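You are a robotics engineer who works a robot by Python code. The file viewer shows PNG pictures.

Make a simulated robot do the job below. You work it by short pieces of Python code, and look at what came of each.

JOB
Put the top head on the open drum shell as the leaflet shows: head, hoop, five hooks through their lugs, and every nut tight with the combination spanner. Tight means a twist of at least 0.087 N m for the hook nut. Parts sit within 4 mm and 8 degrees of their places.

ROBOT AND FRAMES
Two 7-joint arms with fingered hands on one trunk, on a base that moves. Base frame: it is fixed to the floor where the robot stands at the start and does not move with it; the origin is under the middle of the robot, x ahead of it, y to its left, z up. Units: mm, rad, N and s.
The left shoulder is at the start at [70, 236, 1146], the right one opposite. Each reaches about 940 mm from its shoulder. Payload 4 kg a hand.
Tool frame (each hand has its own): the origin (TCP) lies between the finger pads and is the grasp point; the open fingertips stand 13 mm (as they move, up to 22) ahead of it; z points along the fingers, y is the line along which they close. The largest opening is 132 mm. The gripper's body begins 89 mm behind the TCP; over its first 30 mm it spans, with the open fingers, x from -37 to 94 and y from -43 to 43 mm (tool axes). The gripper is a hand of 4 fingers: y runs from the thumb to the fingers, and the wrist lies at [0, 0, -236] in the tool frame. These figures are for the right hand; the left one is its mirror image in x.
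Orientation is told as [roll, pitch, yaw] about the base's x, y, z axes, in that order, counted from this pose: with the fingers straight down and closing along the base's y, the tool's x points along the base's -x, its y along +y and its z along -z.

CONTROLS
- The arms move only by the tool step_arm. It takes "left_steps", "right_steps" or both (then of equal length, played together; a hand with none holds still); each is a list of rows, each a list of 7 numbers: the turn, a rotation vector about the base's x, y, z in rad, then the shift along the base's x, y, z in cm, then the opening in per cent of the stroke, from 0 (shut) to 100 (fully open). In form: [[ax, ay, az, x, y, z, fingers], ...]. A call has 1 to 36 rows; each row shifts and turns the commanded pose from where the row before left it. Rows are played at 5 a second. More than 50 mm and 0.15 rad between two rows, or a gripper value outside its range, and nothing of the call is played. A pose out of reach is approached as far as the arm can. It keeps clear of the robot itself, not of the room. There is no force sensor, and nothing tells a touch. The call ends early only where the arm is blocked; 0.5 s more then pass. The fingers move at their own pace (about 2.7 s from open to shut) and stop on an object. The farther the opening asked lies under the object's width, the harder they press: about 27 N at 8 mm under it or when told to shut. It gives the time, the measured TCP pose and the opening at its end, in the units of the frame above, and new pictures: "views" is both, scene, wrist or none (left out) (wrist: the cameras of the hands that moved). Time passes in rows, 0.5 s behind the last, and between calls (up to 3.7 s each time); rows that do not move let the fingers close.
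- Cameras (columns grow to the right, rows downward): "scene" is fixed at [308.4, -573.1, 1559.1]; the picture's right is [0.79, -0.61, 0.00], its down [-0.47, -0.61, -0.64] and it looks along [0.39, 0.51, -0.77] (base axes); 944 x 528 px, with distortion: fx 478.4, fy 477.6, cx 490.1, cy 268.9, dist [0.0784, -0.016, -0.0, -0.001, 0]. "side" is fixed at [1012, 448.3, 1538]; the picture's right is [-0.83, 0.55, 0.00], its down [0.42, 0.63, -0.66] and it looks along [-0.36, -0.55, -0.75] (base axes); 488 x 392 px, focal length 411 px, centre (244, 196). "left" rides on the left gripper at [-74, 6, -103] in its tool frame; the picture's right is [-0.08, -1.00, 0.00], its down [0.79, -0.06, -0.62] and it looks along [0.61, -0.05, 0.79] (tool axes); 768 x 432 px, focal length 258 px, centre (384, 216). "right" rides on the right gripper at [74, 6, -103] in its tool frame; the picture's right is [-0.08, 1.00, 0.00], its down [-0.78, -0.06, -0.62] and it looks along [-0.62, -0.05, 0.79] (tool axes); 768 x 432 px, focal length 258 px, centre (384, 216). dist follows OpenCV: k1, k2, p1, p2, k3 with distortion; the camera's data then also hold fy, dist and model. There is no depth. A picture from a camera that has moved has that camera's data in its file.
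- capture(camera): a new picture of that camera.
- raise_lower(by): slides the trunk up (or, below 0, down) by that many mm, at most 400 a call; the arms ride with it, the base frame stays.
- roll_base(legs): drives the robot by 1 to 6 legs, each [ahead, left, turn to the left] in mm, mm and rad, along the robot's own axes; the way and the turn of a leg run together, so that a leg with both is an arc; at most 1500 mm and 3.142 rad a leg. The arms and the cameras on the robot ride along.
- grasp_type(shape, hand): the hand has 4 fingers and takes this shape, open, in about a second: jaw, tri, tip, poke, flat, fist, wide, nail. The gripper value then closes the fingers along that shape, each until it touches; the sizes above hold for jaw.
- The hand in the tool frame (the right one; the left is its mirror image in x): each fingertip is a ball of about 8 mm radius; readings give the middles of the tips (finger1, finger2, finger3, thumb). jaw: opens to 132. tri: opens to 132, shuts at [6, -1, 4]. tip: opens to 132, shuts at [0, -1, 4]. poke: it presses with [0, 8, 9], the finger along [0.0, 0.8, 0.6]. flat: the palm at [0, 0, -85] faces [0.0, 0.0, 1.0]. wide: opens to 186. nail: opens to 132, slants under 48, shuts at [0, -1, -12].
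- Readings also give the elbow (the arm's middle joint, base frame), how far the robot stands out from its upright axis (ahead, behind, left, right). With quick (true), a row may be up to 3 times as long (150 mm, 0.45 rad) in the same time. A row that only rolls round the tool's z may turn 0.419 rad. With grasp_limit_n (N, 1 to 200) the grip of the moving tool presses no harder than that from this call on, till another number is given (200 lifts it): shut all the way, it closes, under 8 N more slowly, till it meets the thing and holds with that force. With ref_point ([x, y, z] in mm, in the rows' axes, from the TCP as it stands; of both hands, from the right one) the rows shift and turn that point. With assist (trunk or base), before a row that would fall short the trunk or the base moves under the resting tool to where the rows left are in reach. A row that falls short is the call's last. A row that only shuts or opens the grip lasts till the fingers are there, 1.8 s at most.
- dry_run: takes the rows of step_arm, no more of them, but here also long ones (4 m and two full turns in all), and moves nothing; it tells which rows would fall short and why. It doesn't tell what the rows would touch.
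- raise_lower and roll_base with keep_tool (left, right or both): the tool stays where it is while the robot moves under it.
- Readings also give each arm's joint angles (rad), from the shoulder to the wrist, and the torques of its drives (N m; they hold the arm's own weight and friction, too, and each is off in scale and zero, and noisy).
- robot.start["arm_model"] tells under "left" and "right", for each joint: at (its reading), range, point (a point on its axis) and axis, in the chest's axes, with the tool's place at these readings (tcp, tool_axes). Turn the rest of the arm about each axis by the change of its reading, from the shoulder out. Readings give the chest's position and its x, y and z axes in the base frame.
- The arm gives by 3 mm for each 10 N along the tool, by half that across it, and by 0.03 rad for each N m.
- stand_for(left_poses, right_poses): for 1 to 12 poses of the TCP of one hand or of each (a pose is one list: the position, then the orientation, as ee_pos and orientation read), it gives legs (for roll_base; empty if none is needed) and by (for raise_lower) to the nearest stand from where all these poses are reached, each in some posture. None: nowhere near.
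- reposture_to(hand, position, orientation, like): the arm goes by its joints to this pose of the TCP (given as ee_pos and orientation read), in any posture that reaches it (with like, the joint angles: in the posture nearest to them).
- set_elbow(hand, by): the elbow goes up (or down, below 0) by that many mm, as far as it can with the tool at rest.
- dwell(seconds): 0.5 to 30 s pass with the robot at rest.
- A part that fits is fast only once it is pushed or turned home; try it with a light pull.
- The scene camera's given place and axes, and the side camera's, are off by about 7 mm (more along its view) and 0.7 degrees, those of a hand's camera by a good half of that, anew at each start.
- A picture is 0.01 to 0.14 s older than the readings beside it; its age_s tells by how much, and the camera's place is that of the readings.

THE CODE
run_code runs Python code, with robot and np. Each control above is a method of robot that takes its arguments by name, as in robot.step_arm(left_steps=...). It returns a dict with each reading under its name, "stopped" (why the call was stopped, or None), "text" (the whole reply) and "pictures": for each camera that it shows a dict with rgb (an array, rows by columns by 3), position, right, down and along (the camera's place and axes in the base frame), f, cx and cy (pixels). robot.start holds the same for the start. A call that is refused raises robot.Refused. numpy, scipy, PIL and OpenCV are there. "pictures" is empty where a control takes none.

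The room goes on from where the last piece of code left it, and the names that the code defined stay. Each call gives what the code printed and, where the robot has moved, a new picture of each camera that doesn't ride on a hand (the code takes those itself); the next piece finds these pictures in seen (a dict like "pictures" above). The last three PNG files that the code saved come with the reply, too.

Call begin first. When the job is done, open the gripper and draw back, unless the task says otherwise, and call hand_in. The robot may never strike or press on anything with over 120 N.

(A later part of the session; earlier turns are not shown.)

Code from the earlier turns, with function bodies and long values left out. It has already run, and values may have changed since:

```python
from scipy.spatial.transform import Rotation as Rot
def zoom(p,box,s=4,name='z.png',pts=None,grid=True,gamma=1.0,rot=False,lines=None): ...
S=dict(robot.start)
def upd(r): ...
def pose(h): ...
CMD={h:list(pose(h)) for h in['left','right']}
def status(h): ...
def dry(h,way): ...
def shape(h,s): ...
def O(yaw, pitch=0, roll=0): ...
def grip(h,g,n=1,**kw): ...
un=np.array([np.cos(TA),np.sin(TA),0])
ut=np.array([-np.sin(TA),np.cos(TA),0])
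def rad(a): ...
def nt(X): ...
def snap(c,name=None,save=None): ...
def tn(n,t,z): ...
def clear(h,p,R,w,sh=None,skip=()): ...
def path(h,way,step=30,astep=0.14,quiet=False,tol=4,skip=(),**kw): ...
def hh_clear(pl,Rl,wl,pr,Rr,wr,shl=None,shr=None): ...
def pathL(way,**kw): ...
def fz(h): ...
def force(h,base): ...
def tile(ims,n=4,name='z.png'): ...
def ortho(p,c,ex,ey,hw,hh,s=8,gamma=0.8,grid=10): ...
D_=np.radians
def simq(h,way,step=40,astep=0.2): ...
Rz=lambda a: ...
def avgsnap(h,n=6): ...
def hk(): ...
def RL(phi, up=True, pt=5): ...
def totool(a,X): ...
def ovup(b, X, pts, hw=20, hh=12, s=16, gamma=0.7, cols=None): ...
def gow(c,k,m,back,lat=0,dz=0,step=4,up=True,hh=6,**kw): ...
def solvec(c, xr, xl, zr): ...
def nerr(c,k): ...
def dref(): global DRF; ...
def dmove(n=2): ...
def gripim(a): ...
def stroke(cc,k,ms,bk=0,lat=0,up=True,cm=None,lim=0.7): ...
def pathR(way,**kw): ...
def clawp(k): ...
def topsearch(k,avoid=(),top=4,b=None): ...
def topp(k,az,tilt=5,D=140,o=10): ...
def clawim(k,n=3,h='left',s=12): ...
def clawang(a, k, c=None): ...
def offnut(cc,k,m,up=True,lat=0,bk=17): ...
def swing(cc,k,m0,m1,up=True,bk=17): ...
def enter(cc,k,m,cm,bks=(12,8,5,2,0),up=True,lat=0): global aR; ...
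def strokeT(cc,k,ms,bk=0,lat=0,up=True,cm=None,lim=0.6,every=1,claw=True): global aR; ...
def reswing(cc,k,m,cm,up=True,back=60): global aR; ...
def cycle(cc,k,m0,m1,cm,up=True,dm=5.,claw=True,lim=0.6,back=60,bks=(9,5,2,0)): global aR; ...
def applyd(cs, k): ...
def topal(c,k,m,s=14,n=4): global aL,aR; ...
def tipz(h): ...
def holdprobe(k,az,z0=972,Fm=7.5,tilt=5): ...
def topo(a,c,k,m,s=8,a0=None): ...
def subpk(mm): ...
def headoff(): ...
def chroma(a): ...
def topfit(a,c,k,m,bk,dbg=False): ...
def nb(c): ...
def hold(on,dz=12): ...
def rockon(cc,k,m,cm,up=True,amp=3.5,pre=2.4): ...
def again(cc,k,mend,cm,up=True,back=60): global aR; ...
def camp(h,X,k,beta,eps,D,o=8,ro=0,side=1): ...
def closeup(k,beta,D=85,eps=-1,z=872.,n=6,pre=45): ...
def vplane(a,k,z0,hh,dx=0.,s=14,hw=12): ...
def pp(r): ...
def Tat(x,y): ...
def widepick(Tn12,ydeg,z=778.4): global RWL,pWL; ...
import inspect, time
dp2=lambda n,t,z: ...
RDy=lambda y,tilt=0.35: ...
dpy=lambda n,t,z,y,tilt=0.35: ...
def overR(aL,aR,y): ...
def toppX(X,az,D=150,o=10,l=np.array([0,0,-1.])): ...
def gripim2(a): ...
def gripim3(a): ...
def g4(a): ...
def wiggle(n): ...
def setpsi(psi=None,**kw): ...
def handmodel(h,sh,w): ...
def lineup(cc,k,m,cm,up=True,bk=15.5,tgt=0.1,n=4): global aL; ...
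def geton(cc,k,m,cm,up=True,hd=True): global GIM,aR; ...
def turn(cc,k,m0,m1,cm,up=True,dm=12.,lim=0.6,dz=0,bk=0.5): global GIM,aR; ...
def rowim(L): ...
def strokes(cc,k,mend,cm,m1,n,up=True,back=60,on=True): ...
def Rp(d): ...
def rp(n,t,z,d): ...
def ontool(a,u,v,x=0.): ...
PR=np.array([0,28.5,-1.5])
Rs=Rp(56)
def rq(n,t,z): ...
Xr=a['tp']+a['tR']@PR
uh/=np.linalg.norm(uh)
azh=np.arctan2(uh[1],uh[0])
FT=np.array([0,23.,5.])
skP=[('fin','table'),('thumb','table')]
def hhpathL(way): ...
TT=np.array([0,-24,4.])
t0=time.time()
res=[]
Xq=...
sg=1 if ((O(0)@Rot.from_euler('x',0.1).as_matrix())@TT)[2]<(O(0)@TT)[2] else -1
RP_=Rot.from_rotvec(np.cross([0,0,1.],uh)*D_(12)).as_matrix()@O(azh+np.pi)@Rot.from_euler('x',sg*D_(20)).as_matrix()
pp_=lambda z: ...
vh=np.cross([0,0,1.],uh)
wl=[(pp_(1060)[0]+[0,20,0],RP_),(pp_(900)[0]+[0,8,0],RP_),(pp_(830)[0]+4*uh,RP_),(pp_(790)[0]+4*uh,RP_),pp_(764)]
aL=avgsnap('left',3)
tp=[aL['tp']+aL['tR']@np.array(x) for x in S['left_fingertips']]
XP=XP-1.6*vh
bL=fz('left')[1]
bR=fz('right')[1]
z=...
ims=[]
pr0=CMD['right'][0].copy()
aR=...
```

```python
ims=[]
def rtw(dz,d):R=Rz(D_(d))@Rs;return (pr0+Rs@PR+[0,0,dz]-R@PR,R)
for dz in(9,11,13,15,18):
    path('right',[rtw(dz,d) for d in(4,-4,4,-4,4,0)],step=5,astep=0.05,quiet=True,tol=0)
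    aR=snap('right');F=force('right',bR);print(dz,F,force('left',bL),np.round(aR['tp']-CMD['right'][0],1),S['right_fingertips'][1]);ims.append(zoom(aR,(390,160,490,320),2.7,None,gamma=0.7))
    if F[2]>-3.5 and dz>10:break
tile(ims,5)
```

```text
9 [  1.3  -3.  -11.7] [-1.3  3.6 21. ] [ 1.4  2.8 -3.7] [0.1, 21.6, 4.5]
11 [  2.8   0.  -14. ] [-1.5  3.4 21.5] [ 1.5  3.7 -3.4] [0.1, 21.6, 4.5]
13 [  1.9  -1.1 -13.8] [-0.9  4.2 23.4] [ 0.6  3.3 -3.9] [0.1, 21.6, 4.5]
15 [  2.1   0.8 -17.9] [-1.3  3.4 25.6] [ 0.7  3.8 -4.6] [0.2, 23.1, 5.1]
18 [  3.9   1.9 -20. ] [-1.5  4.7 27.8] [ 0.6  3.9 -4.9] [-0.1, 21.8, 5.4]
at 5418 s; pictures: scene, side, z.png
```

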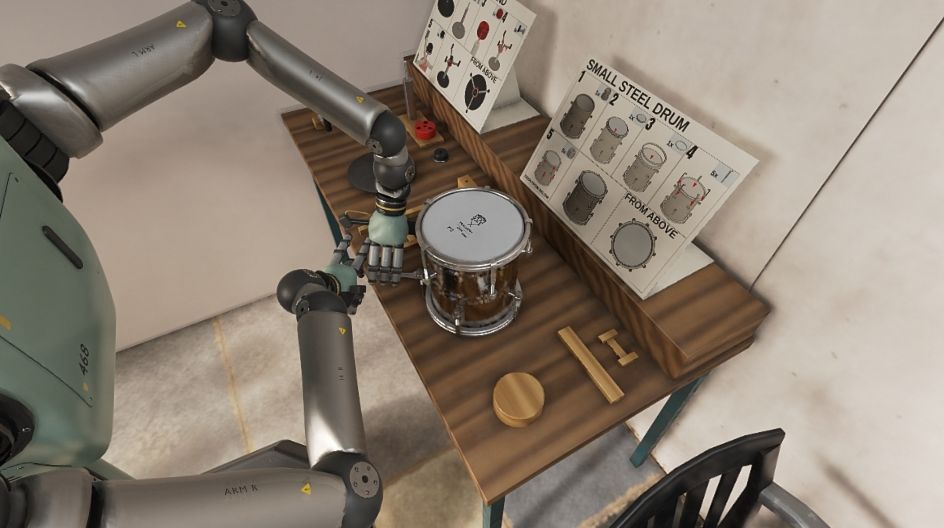

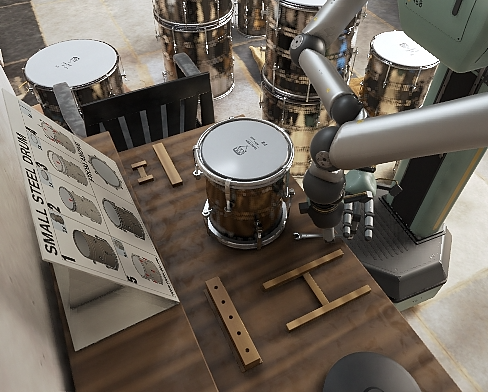

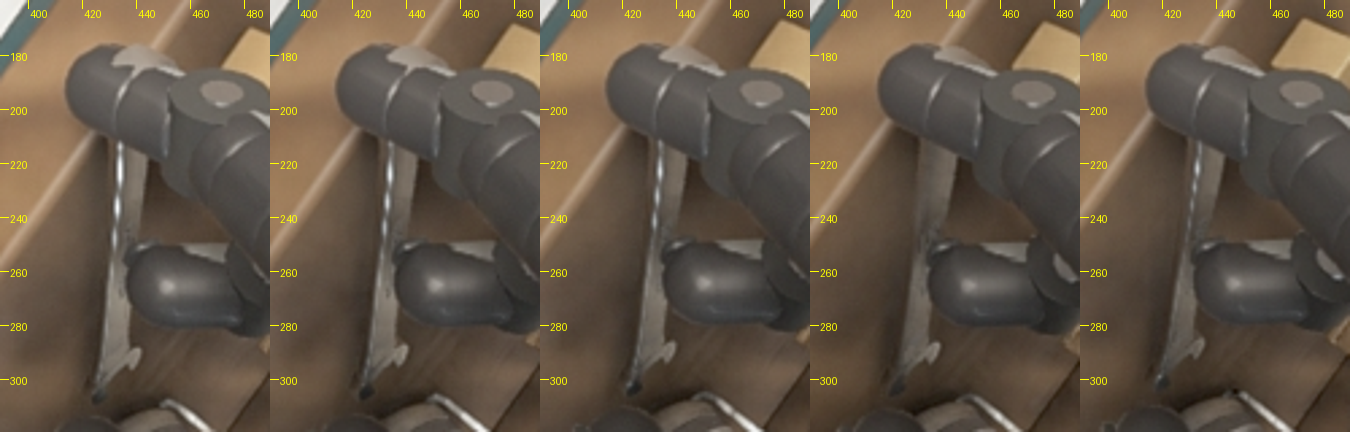

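```python
TB=np.array([0,22.5,5.3]);cb=pr0+Rs@TB+[0,0,16.5]
def rl(al,d=0,dz=0):R=Rz(D_(d))@Rot.from_rotvec(-vh*D_(al)).as_matrix()@Rs;return (cb+[0,0,dz]-R@TB,R)
print(np.round(rl(30)[1]@[0,0.68,-0.73]@np.c_[uh,vh,[0,0,1]],2),[clear('right',*rl(al),28) for al in(10,20,30,40)],simq('right',[rl(40)]),dry('right',[rl(20),rl(40)])[:40],hh_clear(*pose('left'),30,*rl(30),28))
ims=[]
for al in(10,20,30,38):
    path('right',[rl(al),rl(al,3),rl(al,-3),rl(al,3),rl(al)],step=5,astep=0.04,quiet=True,tol=-1)
    aR=snap('right');F=force('left',bL);print(al,force('right',bR),F,np.round(aR['tp']-CMD['right'][0],1),S['right_fingertips'][1]);ims.append(zoom(aR,(370,160,500,330),2.6,None,gamma=0.7))
    if F[2]<15 or F[2]>38:break
tile(ims,4)
```

```text
[-0.57  0.02  0.82] [(11.7, 'fintip', 'table'), (11.6, 'thumbtip', 'table'), (7.1, 'thumbtip', 'table'), (2.8, 'thumbtip', 'table')] ((0.15, 2, 3), (75, 'slab', 24), array([ 1.15, -0.25, -2.31,  1.56,  0.28, -1.41,  0.97])) every row is in reach
right fingertips a (36.5, 'cam', 'spare')
10 [  1.   -0.7 -18.2] [-1.6  3.4 24.9] [ 0.3  2.8 -5.8] [-0.1, 21.7, 5.7]
20 [-5.1 -2.4  3.6] [0.7 0.8 6. ] [ 0.3  2.8 -0.1] [0.4, 23.1, 6.4]
at 5424 s; pictures: scene, side, z.png
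```

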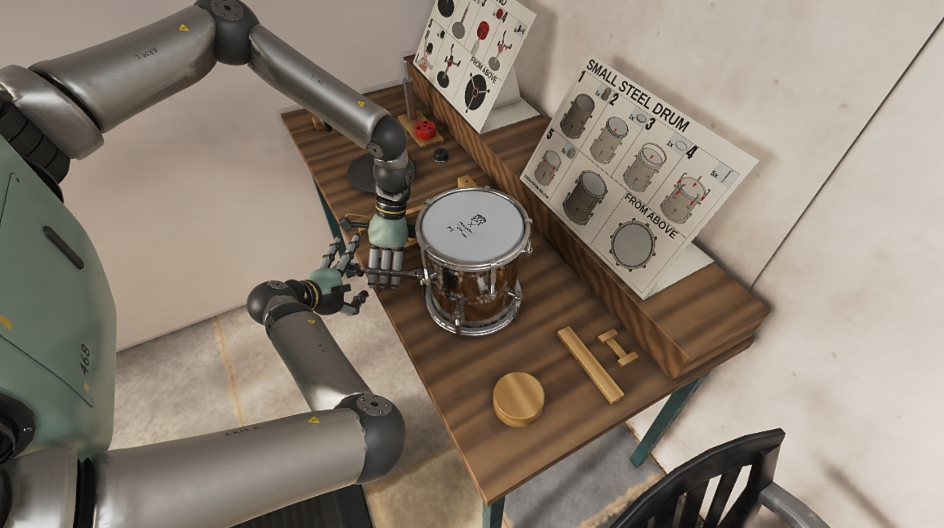

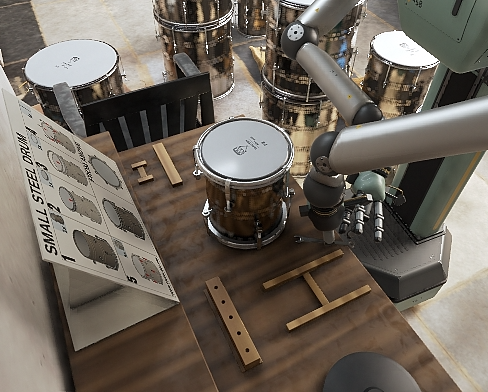

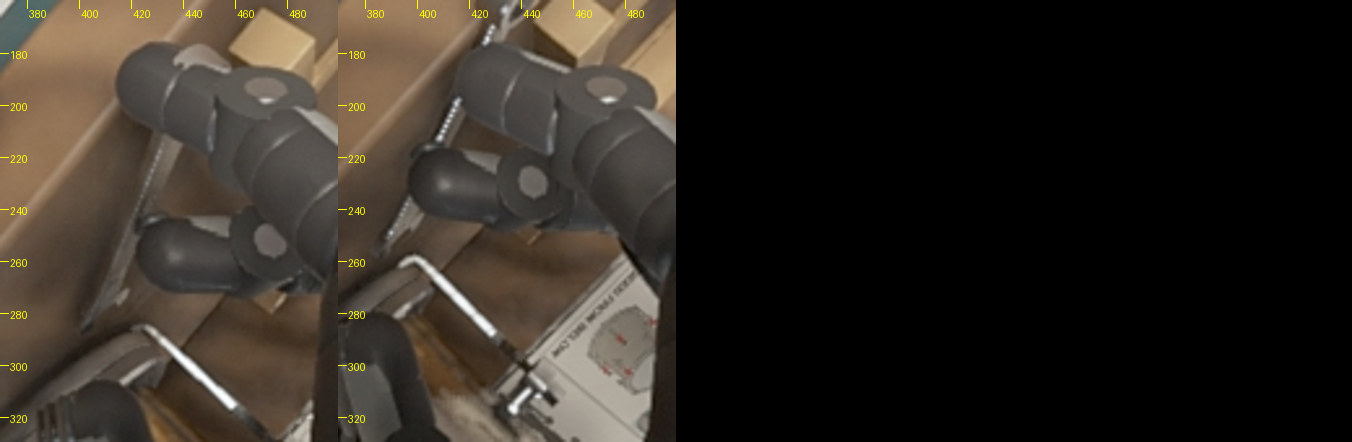

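```python
pr_,Rr_=CMD['right'];path('right',[(pr_+[-15,-10,15],Rr_),(pr_+[-45,-70,50],Rs)],step=10,quiet=True,tol=-1)
path('left',[pp_(760),pp_(800)],step=4,quiet=True,skip=skP,tol=-1);upd(robot.dwell(seconds=0.5));aL=avgsnap('left',3)
ortho(aL,tn(530,170,745),un,ut,90,60,s=7,gamma=0.7).save('z.png'); print(nt(aL['position']), S['right_fingertips'])
```

```text
[484.539 185.575 925.141] [[22.8, 102.5, -12.1], [0.4, 23.1, 6.4], [-22.6, 102.9, -13.2], [0.6, -23.6, 4.1]]
at 5430 s; pictures: scene, side, z.png
```

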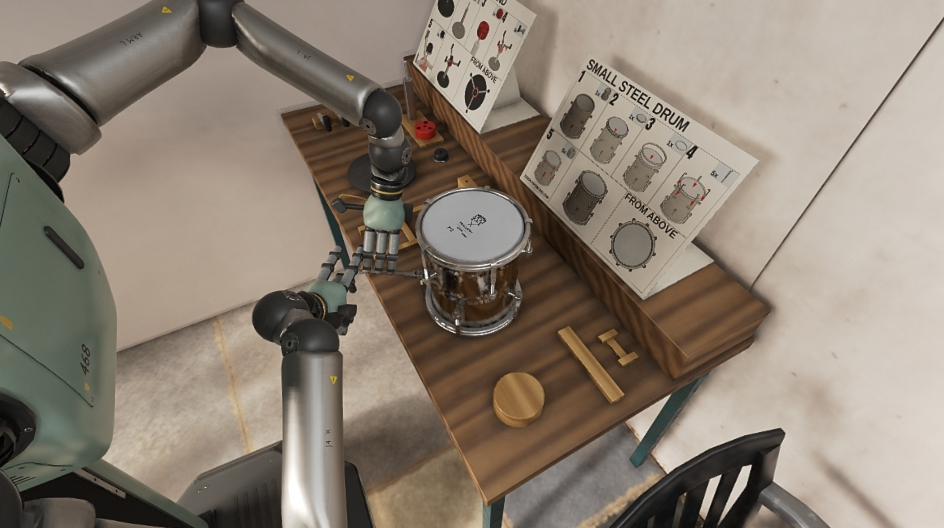

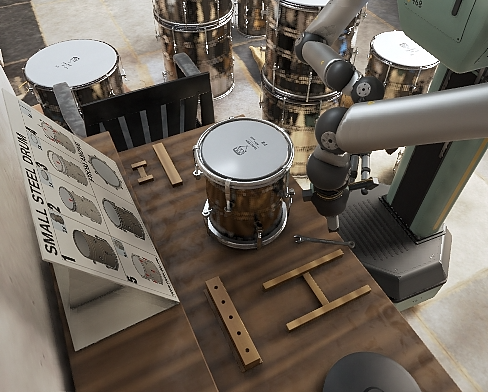

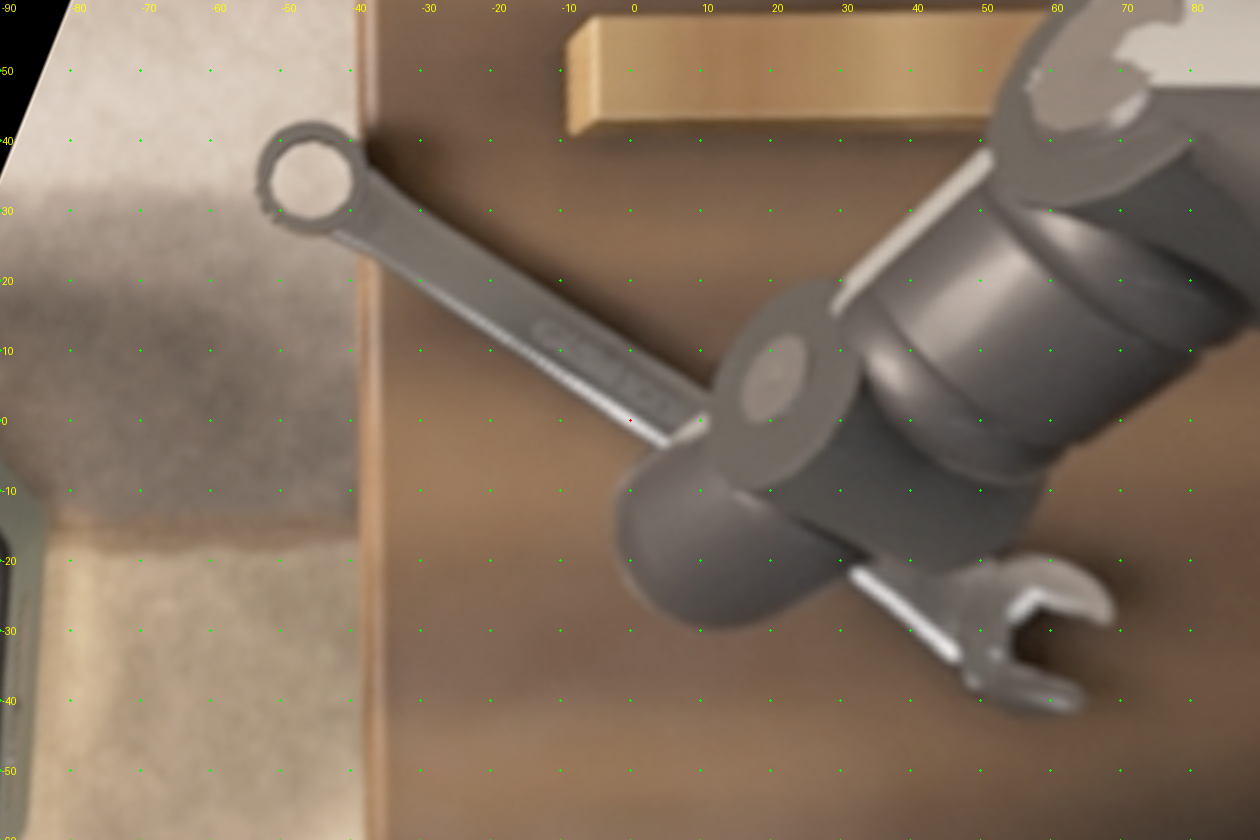

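```python
Xr=tn(484.5,204.5,0);Hh=tn(589.5,137.5,0);uh=(Hh-Xr)/np.linalg.norm(Hh-Xr);vh=np.cross([0,0,1.],uh);azh=np.arctan2(uh[1],uh[0])
RP_=O(azh+np.pi)@Rot.from_euler('x',sg*D_(15)).as_matrix();XP=Xr+84*uh-2.3*vh
print([clear('left',*pp_(z),30,skip=skP) for z in(800,752)],hh_clear(pp_(752)[0]-33*uh,RP_,30,*pose('right'),28))
pathL([pp_(790),pp_(762)],step=10,quiet=True,skip=skP,tol=2,hh=3);bL=fz('left')[1];aL=snap('left');ims=[ortho(aL,Xr+50*uh+[0,0,744],uh,vh,100,22,s=6,gamma=0.7)]
for z in(757,754.5,752.5,751):
    path('left',[pp_(z)],step=2,quiet=True,skip=skP,tol=-1);F=force('left',bL);print(z,F,np.round(pose('left')[0]-CMD['left'][0],1))
    if F[2]>3.5:break
for d in(16,17):
    XP=XP-d*uh;path('left',[pp_(z)],step=3,quiet=True,skip=skP,tol=-1);aL=snap('left');ims.append(ortho(aL,Xr+50*uh+[0,0,744],uh,vh,100,22,s=6,gamma=0.7))
path('left',[pp_(760),pp_(800)],step=4,quiet=True,skip=skP,tol=-1);aL=avgsnap('left',2);ims.append(ortho(aL,Xr+50*uh+[0,0,744],uh,vh,100,22,s=6,gamma=0.7));tile(ims,1)
```

```text
[(-0.4, 'box', 'hook4'), (1.1, 'box', 'hook4')] (8.7, 'palm', 'sparetip')
hand-hand (-2.4, 'fin', 'sparetip')
Traceback (most recent call last):
  File "code714", line 4, in <module>
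    pathL([pp_(790),pp_(762)],step=10,quiet=True,skip=skP,tol=2,hh=3);bL=fz('left')[1];aL=snap('left');ims=[ortho(aL,Xr+50*uh+[0,0,744],uh,vh,100,22,s=6,gamma=0.7)]
    ~~~~~^^^^^^^^^^^^^^^^^^^^^^^^^^^^^^^^^^^^^^^^^^^^^^^^^^^^^^^^^^^^
  File "code143", line 6, in pathL
    if best[0]<kw.pop('hh',10):raise Stop()
                               ^^^^^^^^^^^^
Stop
at 5430 s; pictures: none, as the robot has not moved
```

```python
RF=RL(np.degrees(azh)+90,pt=5)
pathR([(CMD['right'][0]+[-45,-70,10],RF)],step=25,quiet=True,hh=-5);shape('right','jaw');grip('right',14,3,grasp_limit_n=9)
RP_=O(azh+np.pi+D_(20))@Rot.from_euler('x',sg*D_(22)).as_matrix();XP=Xr+78*uh-2.3*vh
print([clear('left',*pp_(z),30,skip=skP) for z in(800,752)],hh_clear(pp_(752)[0]-33*uh,RP_,30,*pose('right'),28))
pathL([pp_(790),pp_(762)],step=10,quiet=True,skip=skP,tol=2,hh=3);bL=fz('left')[1];aL=snap('left');ims=[ortho(aL,Xr+50*uh+[0,0,744],uh,vh,100,22,s=6,gamma=0.7)]
for z in(757,754.5,752.5,751):
    path('left',[pp_(z)],step=2,quiet=True,skip=skP,tol=-1);F=force('left',bL);print(z,F,np.round(pose('left')[0]-CMD['left'][0],1))
    if F[2]>3.5:break
for d in(16,17):
    XP=XP-d*uh;path('left',[pp_(z)],step=3,quiet=True,skip=skP,tol=-1);aL=snap('left');ims.append(ortho(aL,Xr+50*uh+[0,0,744],uh,vh,100,22,s=6,gamma=0.7))
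path('left',[pp_(760),pp_(800)],step=4,quiet=True,skip=skP,tol=-1);aL=avgsnap('left',2);ims.append(ortho(aL,Xr+50*uh+[0,0,744],uh,vh,100,22,s=6,gamma=0.7));tile(ims,1)
```

```text
hand-hand (-2.5, 'fin', 'sparetip')
[(22.6, 'findist', 'low4'), (16.2, 'thumb', 'hrest')] (119.3, 'findist', 'thumbtip')
hand-hand (118.2, 'findist', 'fintip')
757 [-0.2  2.   1.7] [-1.   2.   0.3]
754.5 [0.1 1.9 1.5] [-0.4  0.   0. ]
752.5 [-0.   4.5  5. ] [ 0.6 -0.1  2.5]
at 5446 s; pictures: scene, side, z.png
```

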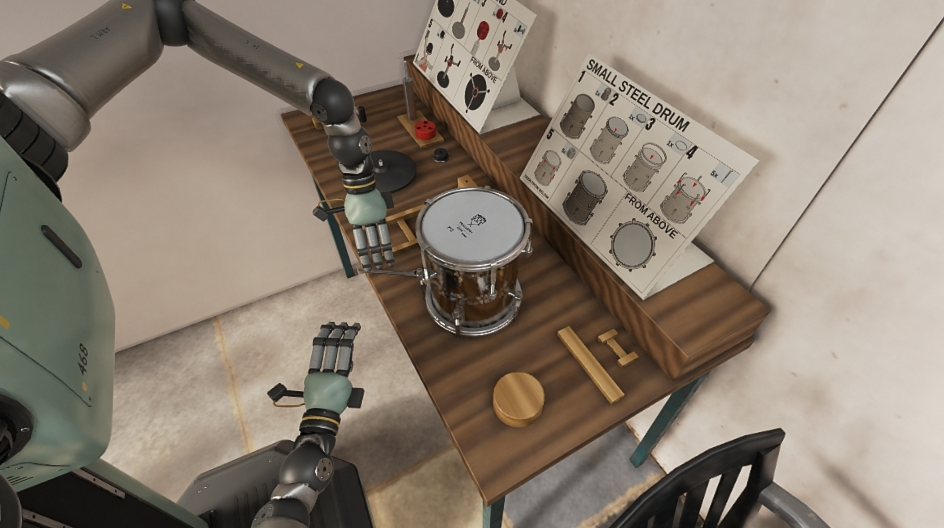

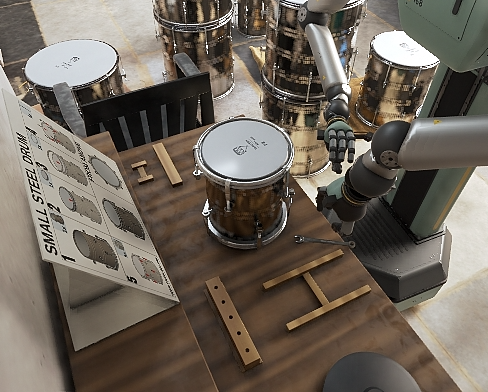

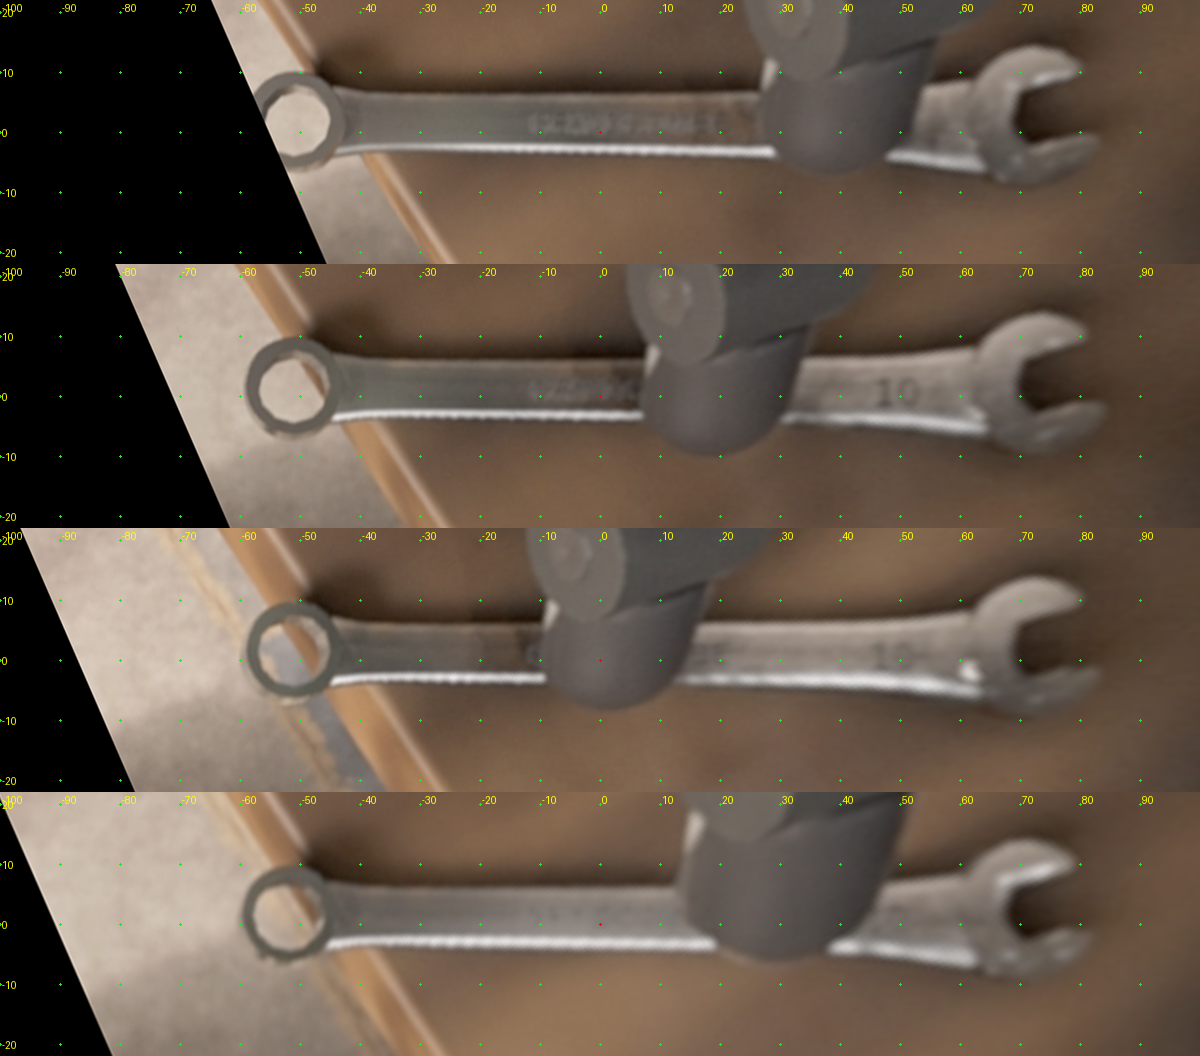

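```python
XN=Xr+124*uh+2.8*vh;best=[]
for yw in(20,40,60):
    for ln in(22,32):
        for ly in(0,-12):
            R_=Rot.from_rotvec(vh*D_(ly)).as_matrix()@O(azh+np.pi+D_(yw))@Rot.from_euler('x',sg*D_(ln)).as_matrix();best.append((min(clear('left',XN+[0,0,z]-R_@TT,R_,30,skip=skP) for z in(750,790)),yw,ln,ly,R_))
best.sort(key=lambda r:-r[0][0]);print([b[:4] for b in best[:4]]);RP_=best[0][4];XP=XN-2.0*(RP_[:,1]*[-1,-1,0])
print(simq('left',[pp_(790),pp_(750)]))
pathL([pp_(790),pp_(760)],step=10,quiet=True,skip=skP,tol=2,hh=3);bL=fz('left')[1];aL=snap('left');ov=lambda a:ortho(a,Xr+50*uh+[0,0,744],uh,vh,100,20,s=6,gamma=0.7);ims=[ov(aL)]
x=aL['tp']+aL['tR']@np.array(S['left_fingertips'][3]);print(np.round([(x-XN)@uh,(x-XN)@vh,x[2]],1))
for z in(755,752.5,751,749.5):
    path('left',[pp_(z)],step=2,quiet=True,skip=skP,tol=-1);F=force('left',bL);print(z,F,np.round(pose('left')[0]-CMD['left'][0],1))
    if F[2]>3.5:break
for d in(11,11):
    XP=XP-d*uh;path('left',[pp_(z)],step=3,quiet=True,skip=skP,tol=-1);aL=snap('left');ims.append(ov(aL))
tile(ims,1)
```

```text
[((7.5, 'fintip', 'shell'), 20, 32, -12), ((2.2, 'findist', 'shell'), 20, 22, -12), ((0.1, 'fin', 'lug4'), 40, 32, -12), ((-4.2, 'fin', 'hook4'), 60, 32, -12)]
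((0.52, 3, 0), (33, 'lug4', 24), array([ 1.5 ,  0.96, -2.03,  1.61, -0.58,  0.4 ,  0.52]))
hand-hand (125.7, 'findist', 'fintip')
[  0.7   0.6 760.1]
755 [ 0.  -1.   0.2] [1.3 0.9 1.5]
752.5 [ 2.1 -3.8 -1.9] [0.1 1.6 1.8]
751 [ 0.1 -1.7  0.1] [0.  0.2 2.1]
749.5 [ 1.8 -1.9  0.7] [1.  1.4 3. ]
at 5455 s; pictures: scene, side, z.png
```

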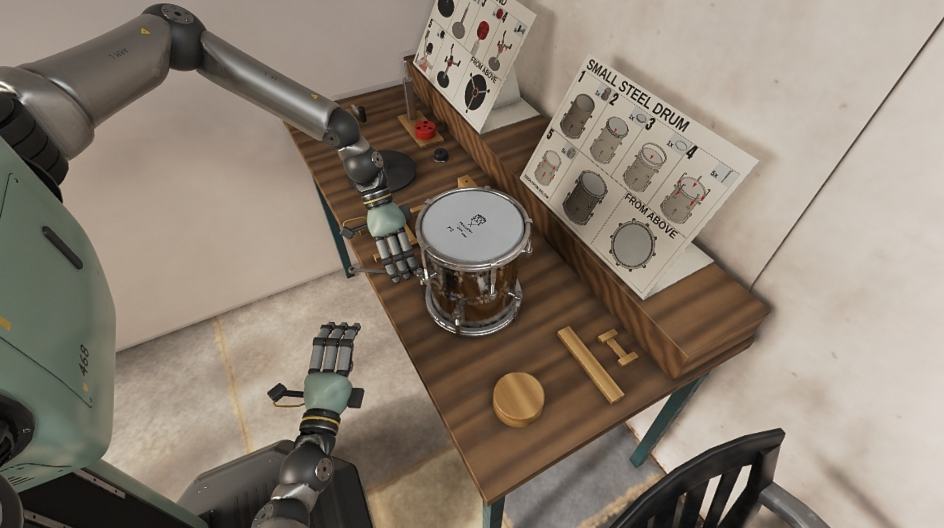

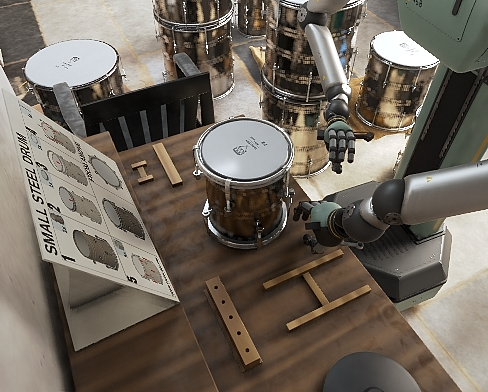

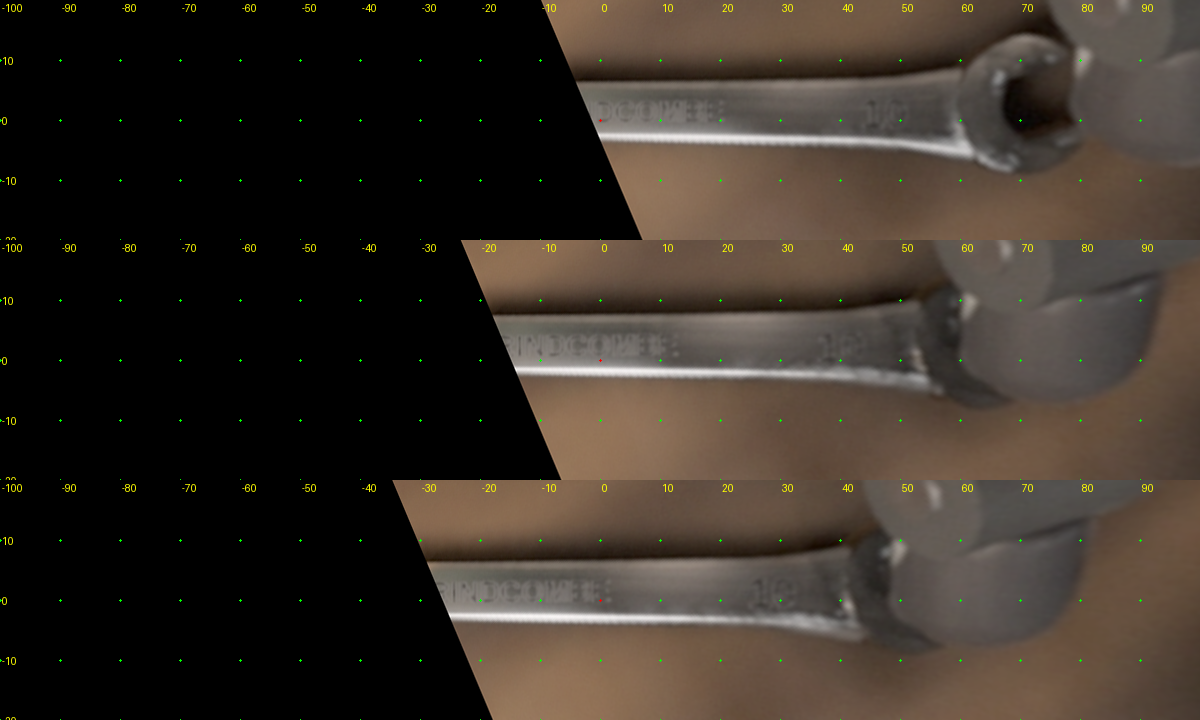

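```python
XP=XP-13*uh;path('left',[pp_(z)],step=3,quiet=True,skip=skP,tol=-1);path('left',[pp_(757),pp_(800)],step=5,quiet=True,skip=skP,tol=-1)
Xg=Xr-32*uh+23*uh+1.5*vh+[0,0,742.3]
pv,Rv=toppX(Xg,75,190,o=15);print(simq('left',[(pv,Rv)]),clear('left',pv,Rv,30),hh_clear(pv,Rv,30,Xg-RF@[0,0,4.5],RF,18))
pathL([(pp_(830)[0],RP_),(pv,Rv)],step=20,quiet=True,tol=2)
wr=[(Xg-RF@[0,0,130]+[0,0,20],RF),(Xg-RF@[0,0,40],RF)];print(simq('right',wr),dry('right',wr)[:40],[clear('right',Xg-RF@[0,0,b],RF,18,skip=[('fin','table')]) for b in(40,4.5)])
pathR(wr,step=20,quiet=True,skip=[('fin','table')],tol=2);upd(robot.dwell(seconds=0.5));aL=avgsnap('left',3);aR=avgsnap('right',3)
tile([ortho(aL,Xg+[0,0,2],uh,vh,60,35,s=10,gamma=0.7),ovup(aR,Xg,[Xg,Xg-23*uh,Xg+23*uh],40,12,14)],1);print(totool(aR,Xg),np.round(aL['position']-Xg),status('right'))
```

```text
((0.31, 5, 8), (80, 'lug4', 24), array([ 1.68,  1.27, -1.95,  1.98, -1.15,  0.13,  2.21])) (40.5, 'fintip', 'hrest') (43.1, 'thumbtip', 'findist')
hand-hand (140.4, 'findist', 'fintip')
((0.54, 2, 5), (48, 'slab', 24), array([ 0.39,  0.14, -1.6 ,  1.27,  0.55,  0.29,  0.57])) every row is in reach
right fingertips a [(21.2, 'thumbtip', 'table'), (2.1, 'thumbtip', 'table')]
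[-2.089  0.528 37.333] [  7.   6. 190.] right p=[477.4 114.7 738. ] o=[ 1.658 -0.004 -0.708] w=19.5 err=[ 0.9  3.1 -0.8] aerr=[-0.003 -0.003 -0.   ] q=[ 0.38  0.14 -1.58  1.29  0.53  0.28  0.54]
at 5466 s; pictures: scene, side, z.png
```

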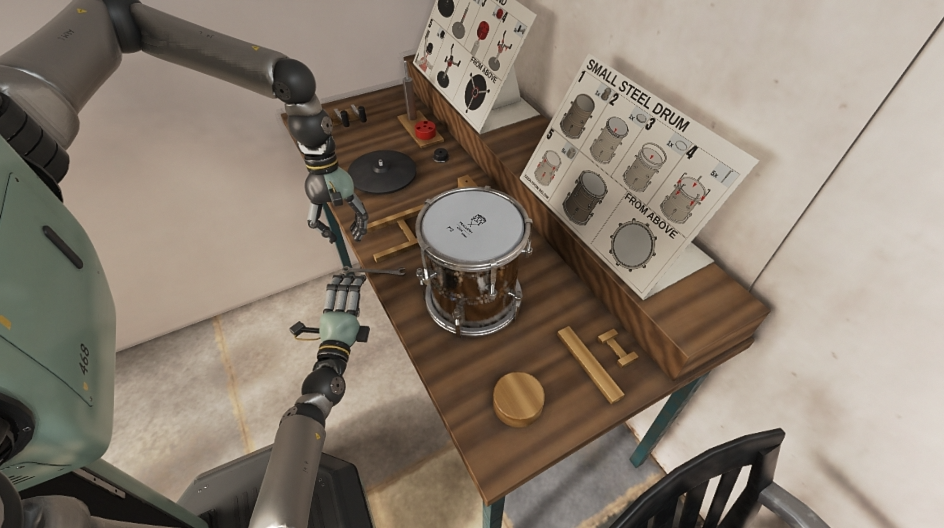

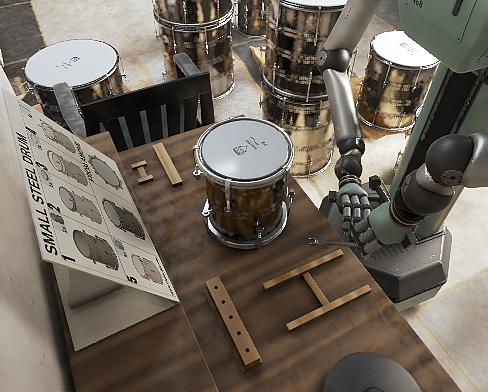

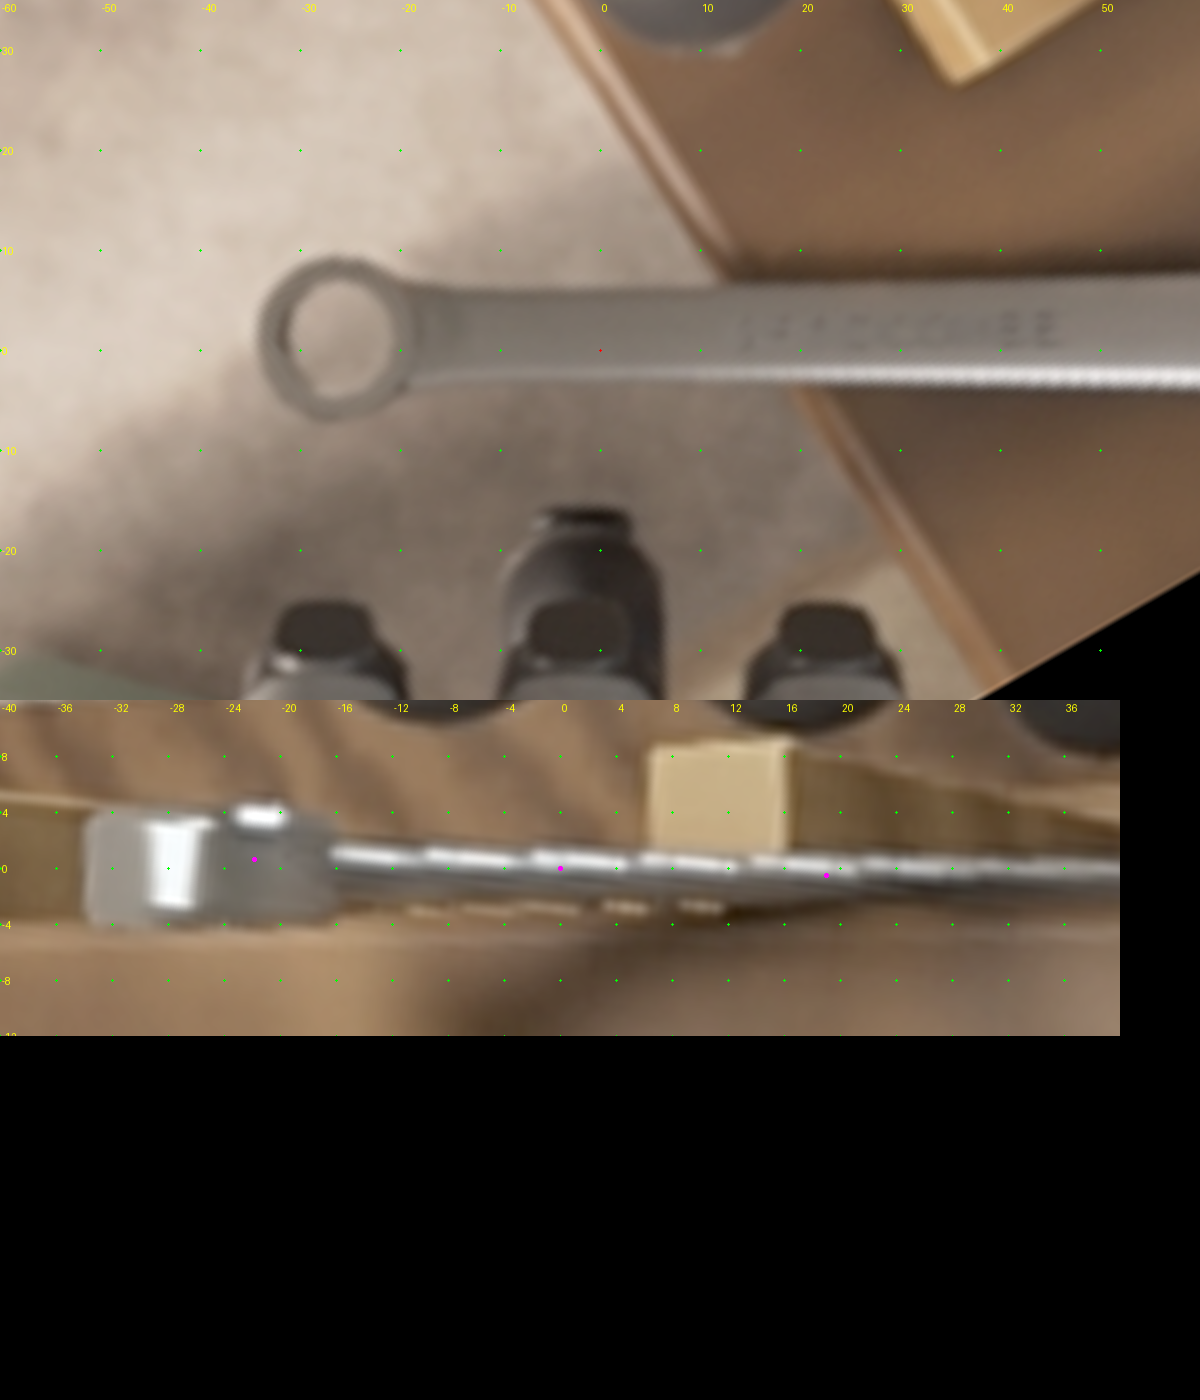

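```python
F1=np.array([23,0,5.]);pf=CMD['right'][0]+RF@F1+1.5*RF[:,0]+31.7*vh+[0,0,0.8];RF2=Rz(D_(3.3))@RF;skF=[('fin','table'),('thumb','table')]
print(clear('right',pf-RF2@F1,RF2,14,skip=[('fin','table')]))
pathR([(pf-RF2@F1-12*vh,RF2),(pf-RF2@F1,RF2)],step=6,quiet=True,skip=skF,tol=2,hh=5);grip('right',7,3,grasp_limit_n=9);upd(robot.dwell(seconds=0.5));aL=avgsnap('left',3);aR=avgsnap('right',3)
Xq=Xg-25.9*uh+1.1*vh
tile([ortho(aL,Xg+[0,0,2],uh,vh,50,18,s=12,gamma=0.7),ovup(aR,Xg,[Xg,Xq],42,16,14)],1);print(totool(aR,Xq),S['right_fingertips'],status('right'))
```

```text
(4.8, 'thumbtip', 'table')
[21.675  1.503  7.188] [[22.4, 13.0, 5.1], [0.2, 12.9, 5.2], [-23.2, 13.8, 5.3], [0.2, -14.0, 3.0]] right p=[496.8 140.6 739.7] o=[ 1.657 -0.001 -0.649] w=10.6 err=[-0.3  3.1  0.1] aerr=[-0.001 -0.     0.001] q=[ 0.44  0.07 -1.59  1.18  0.48  0.31  0.6 ]
at 5469 s; pictures: scene, side, z.png
```

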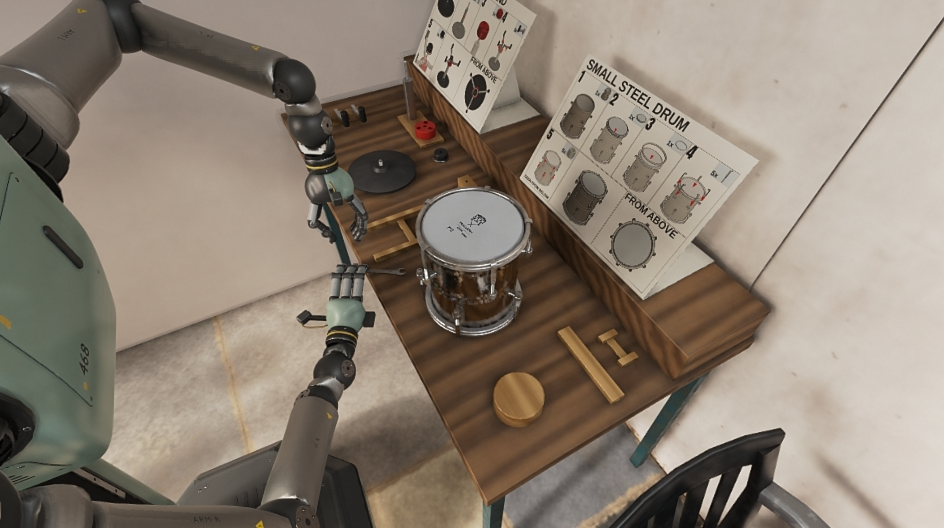

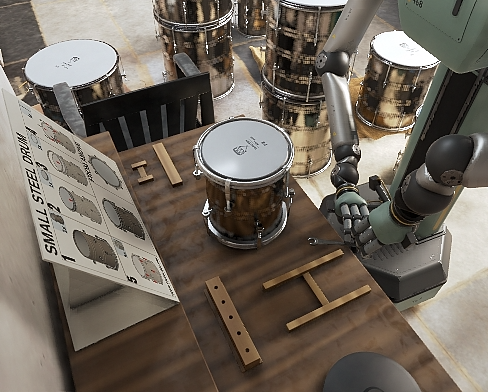

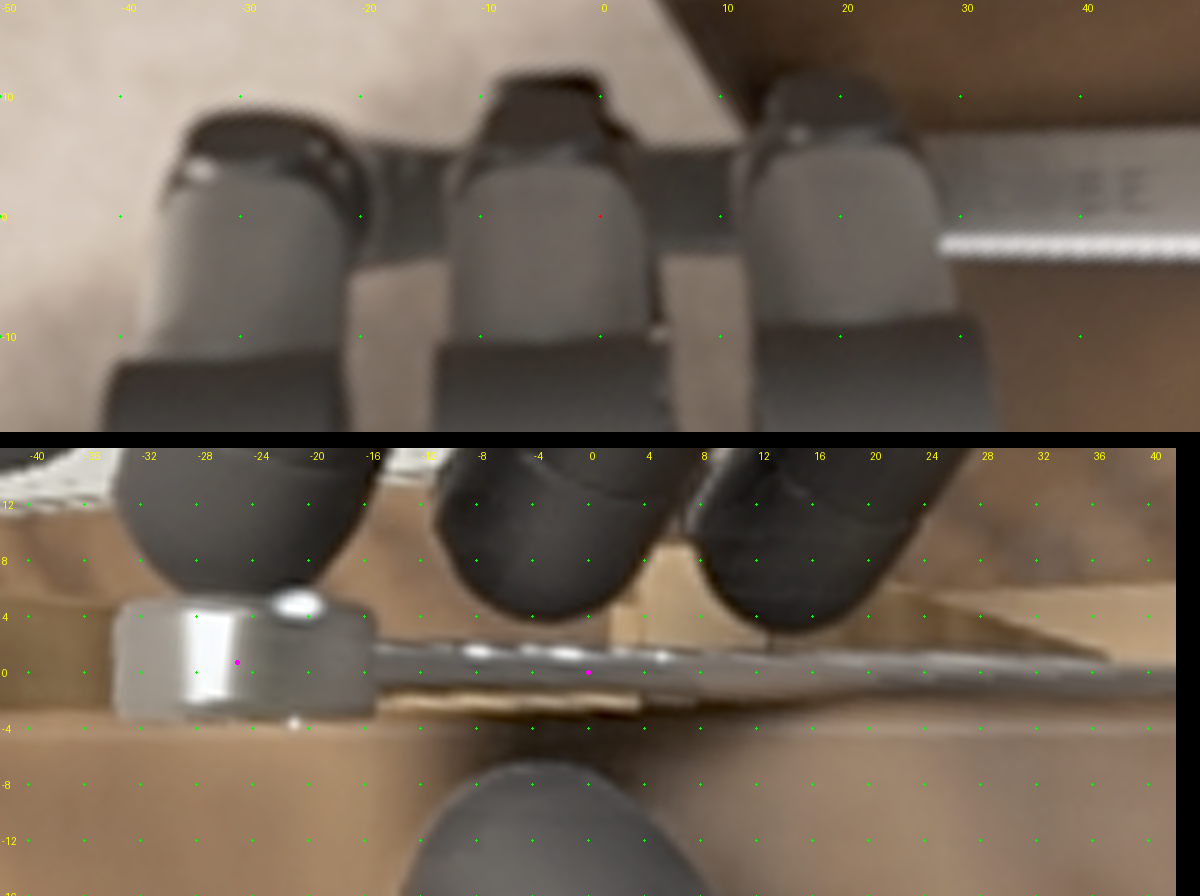

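```python
pf=pf+0.6*vh+0.4*uh+[0,0,1.7];pathR([(pf-RF2@F1,RF2)],step=6,quiet=True,skip=skF,tol=2,hh=5)
grip('right',0,5,grasp_limit_n=9);print(S['right_fingertips'])
def gripim4(a):return zoom(a,(358,120,418,340),5,None,gamma=0.7).rotate(90,expand=True)
aR=avgsnap('right',2);ims=[gripim4(aR)]
pathR([(pf-RF2@F1+[0,0,12],RF2)],step=3,quiet=True,skip=skF,tol=2,hh=5);upd(robot.dwell(seconds=1));aR=avgsnap('right',2);aL=avgsnap('left',2);ims.append(gripim4(aR));print(S['right_fingertips'])
pT=CMD['right'][0].copy()
def wig2(n):
    for q_ in range(n):pathR([(pT+[0,0,1.5*(d>0)],Rz(D_(d))@RF2) for d in(5,-5,5,-5,5,-5,0)],step=50,astep=0.045,quiet=True,tol=1,hh=3,skip=skF)
R=aR['tR'];top=lambda:ortho(aL,aR['tp']+aR['tR']@np.array([-10,0,4.5]),-aR['tR'][:,0],aR['tR'][:,2],50,14,s=11,gamma=0.7);tops=[top()]
wig2(3);aR=avgsnap('right',2);aL=avgsnap('left',2);ims.append(gripim4(aR));tops.append(top());print(S['right_fingertips']);tile(ims,1);tile(tops,1,'y.png')
```

```text
[[22.5, 6.5, 5.9], [0.2, 7.2, 3.8], [-23.0, 8.0, 6.7], [-0.3, -8.2, 1.8]]
[[22.8, 6.8, 5.8], [0.2, 7.2, 3.8], [-23.0, 8.0, 6.7], [-0.3, -8.2, 1.8]]
[[23.4, 5.8, 5.6], [0.3, 6.6, 4.9], [-23.1, 7.8, 4.9], [-0.3, -8.2, 1.8]]
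at 5489 s; pictures: scene, side, z.png, y.png
```

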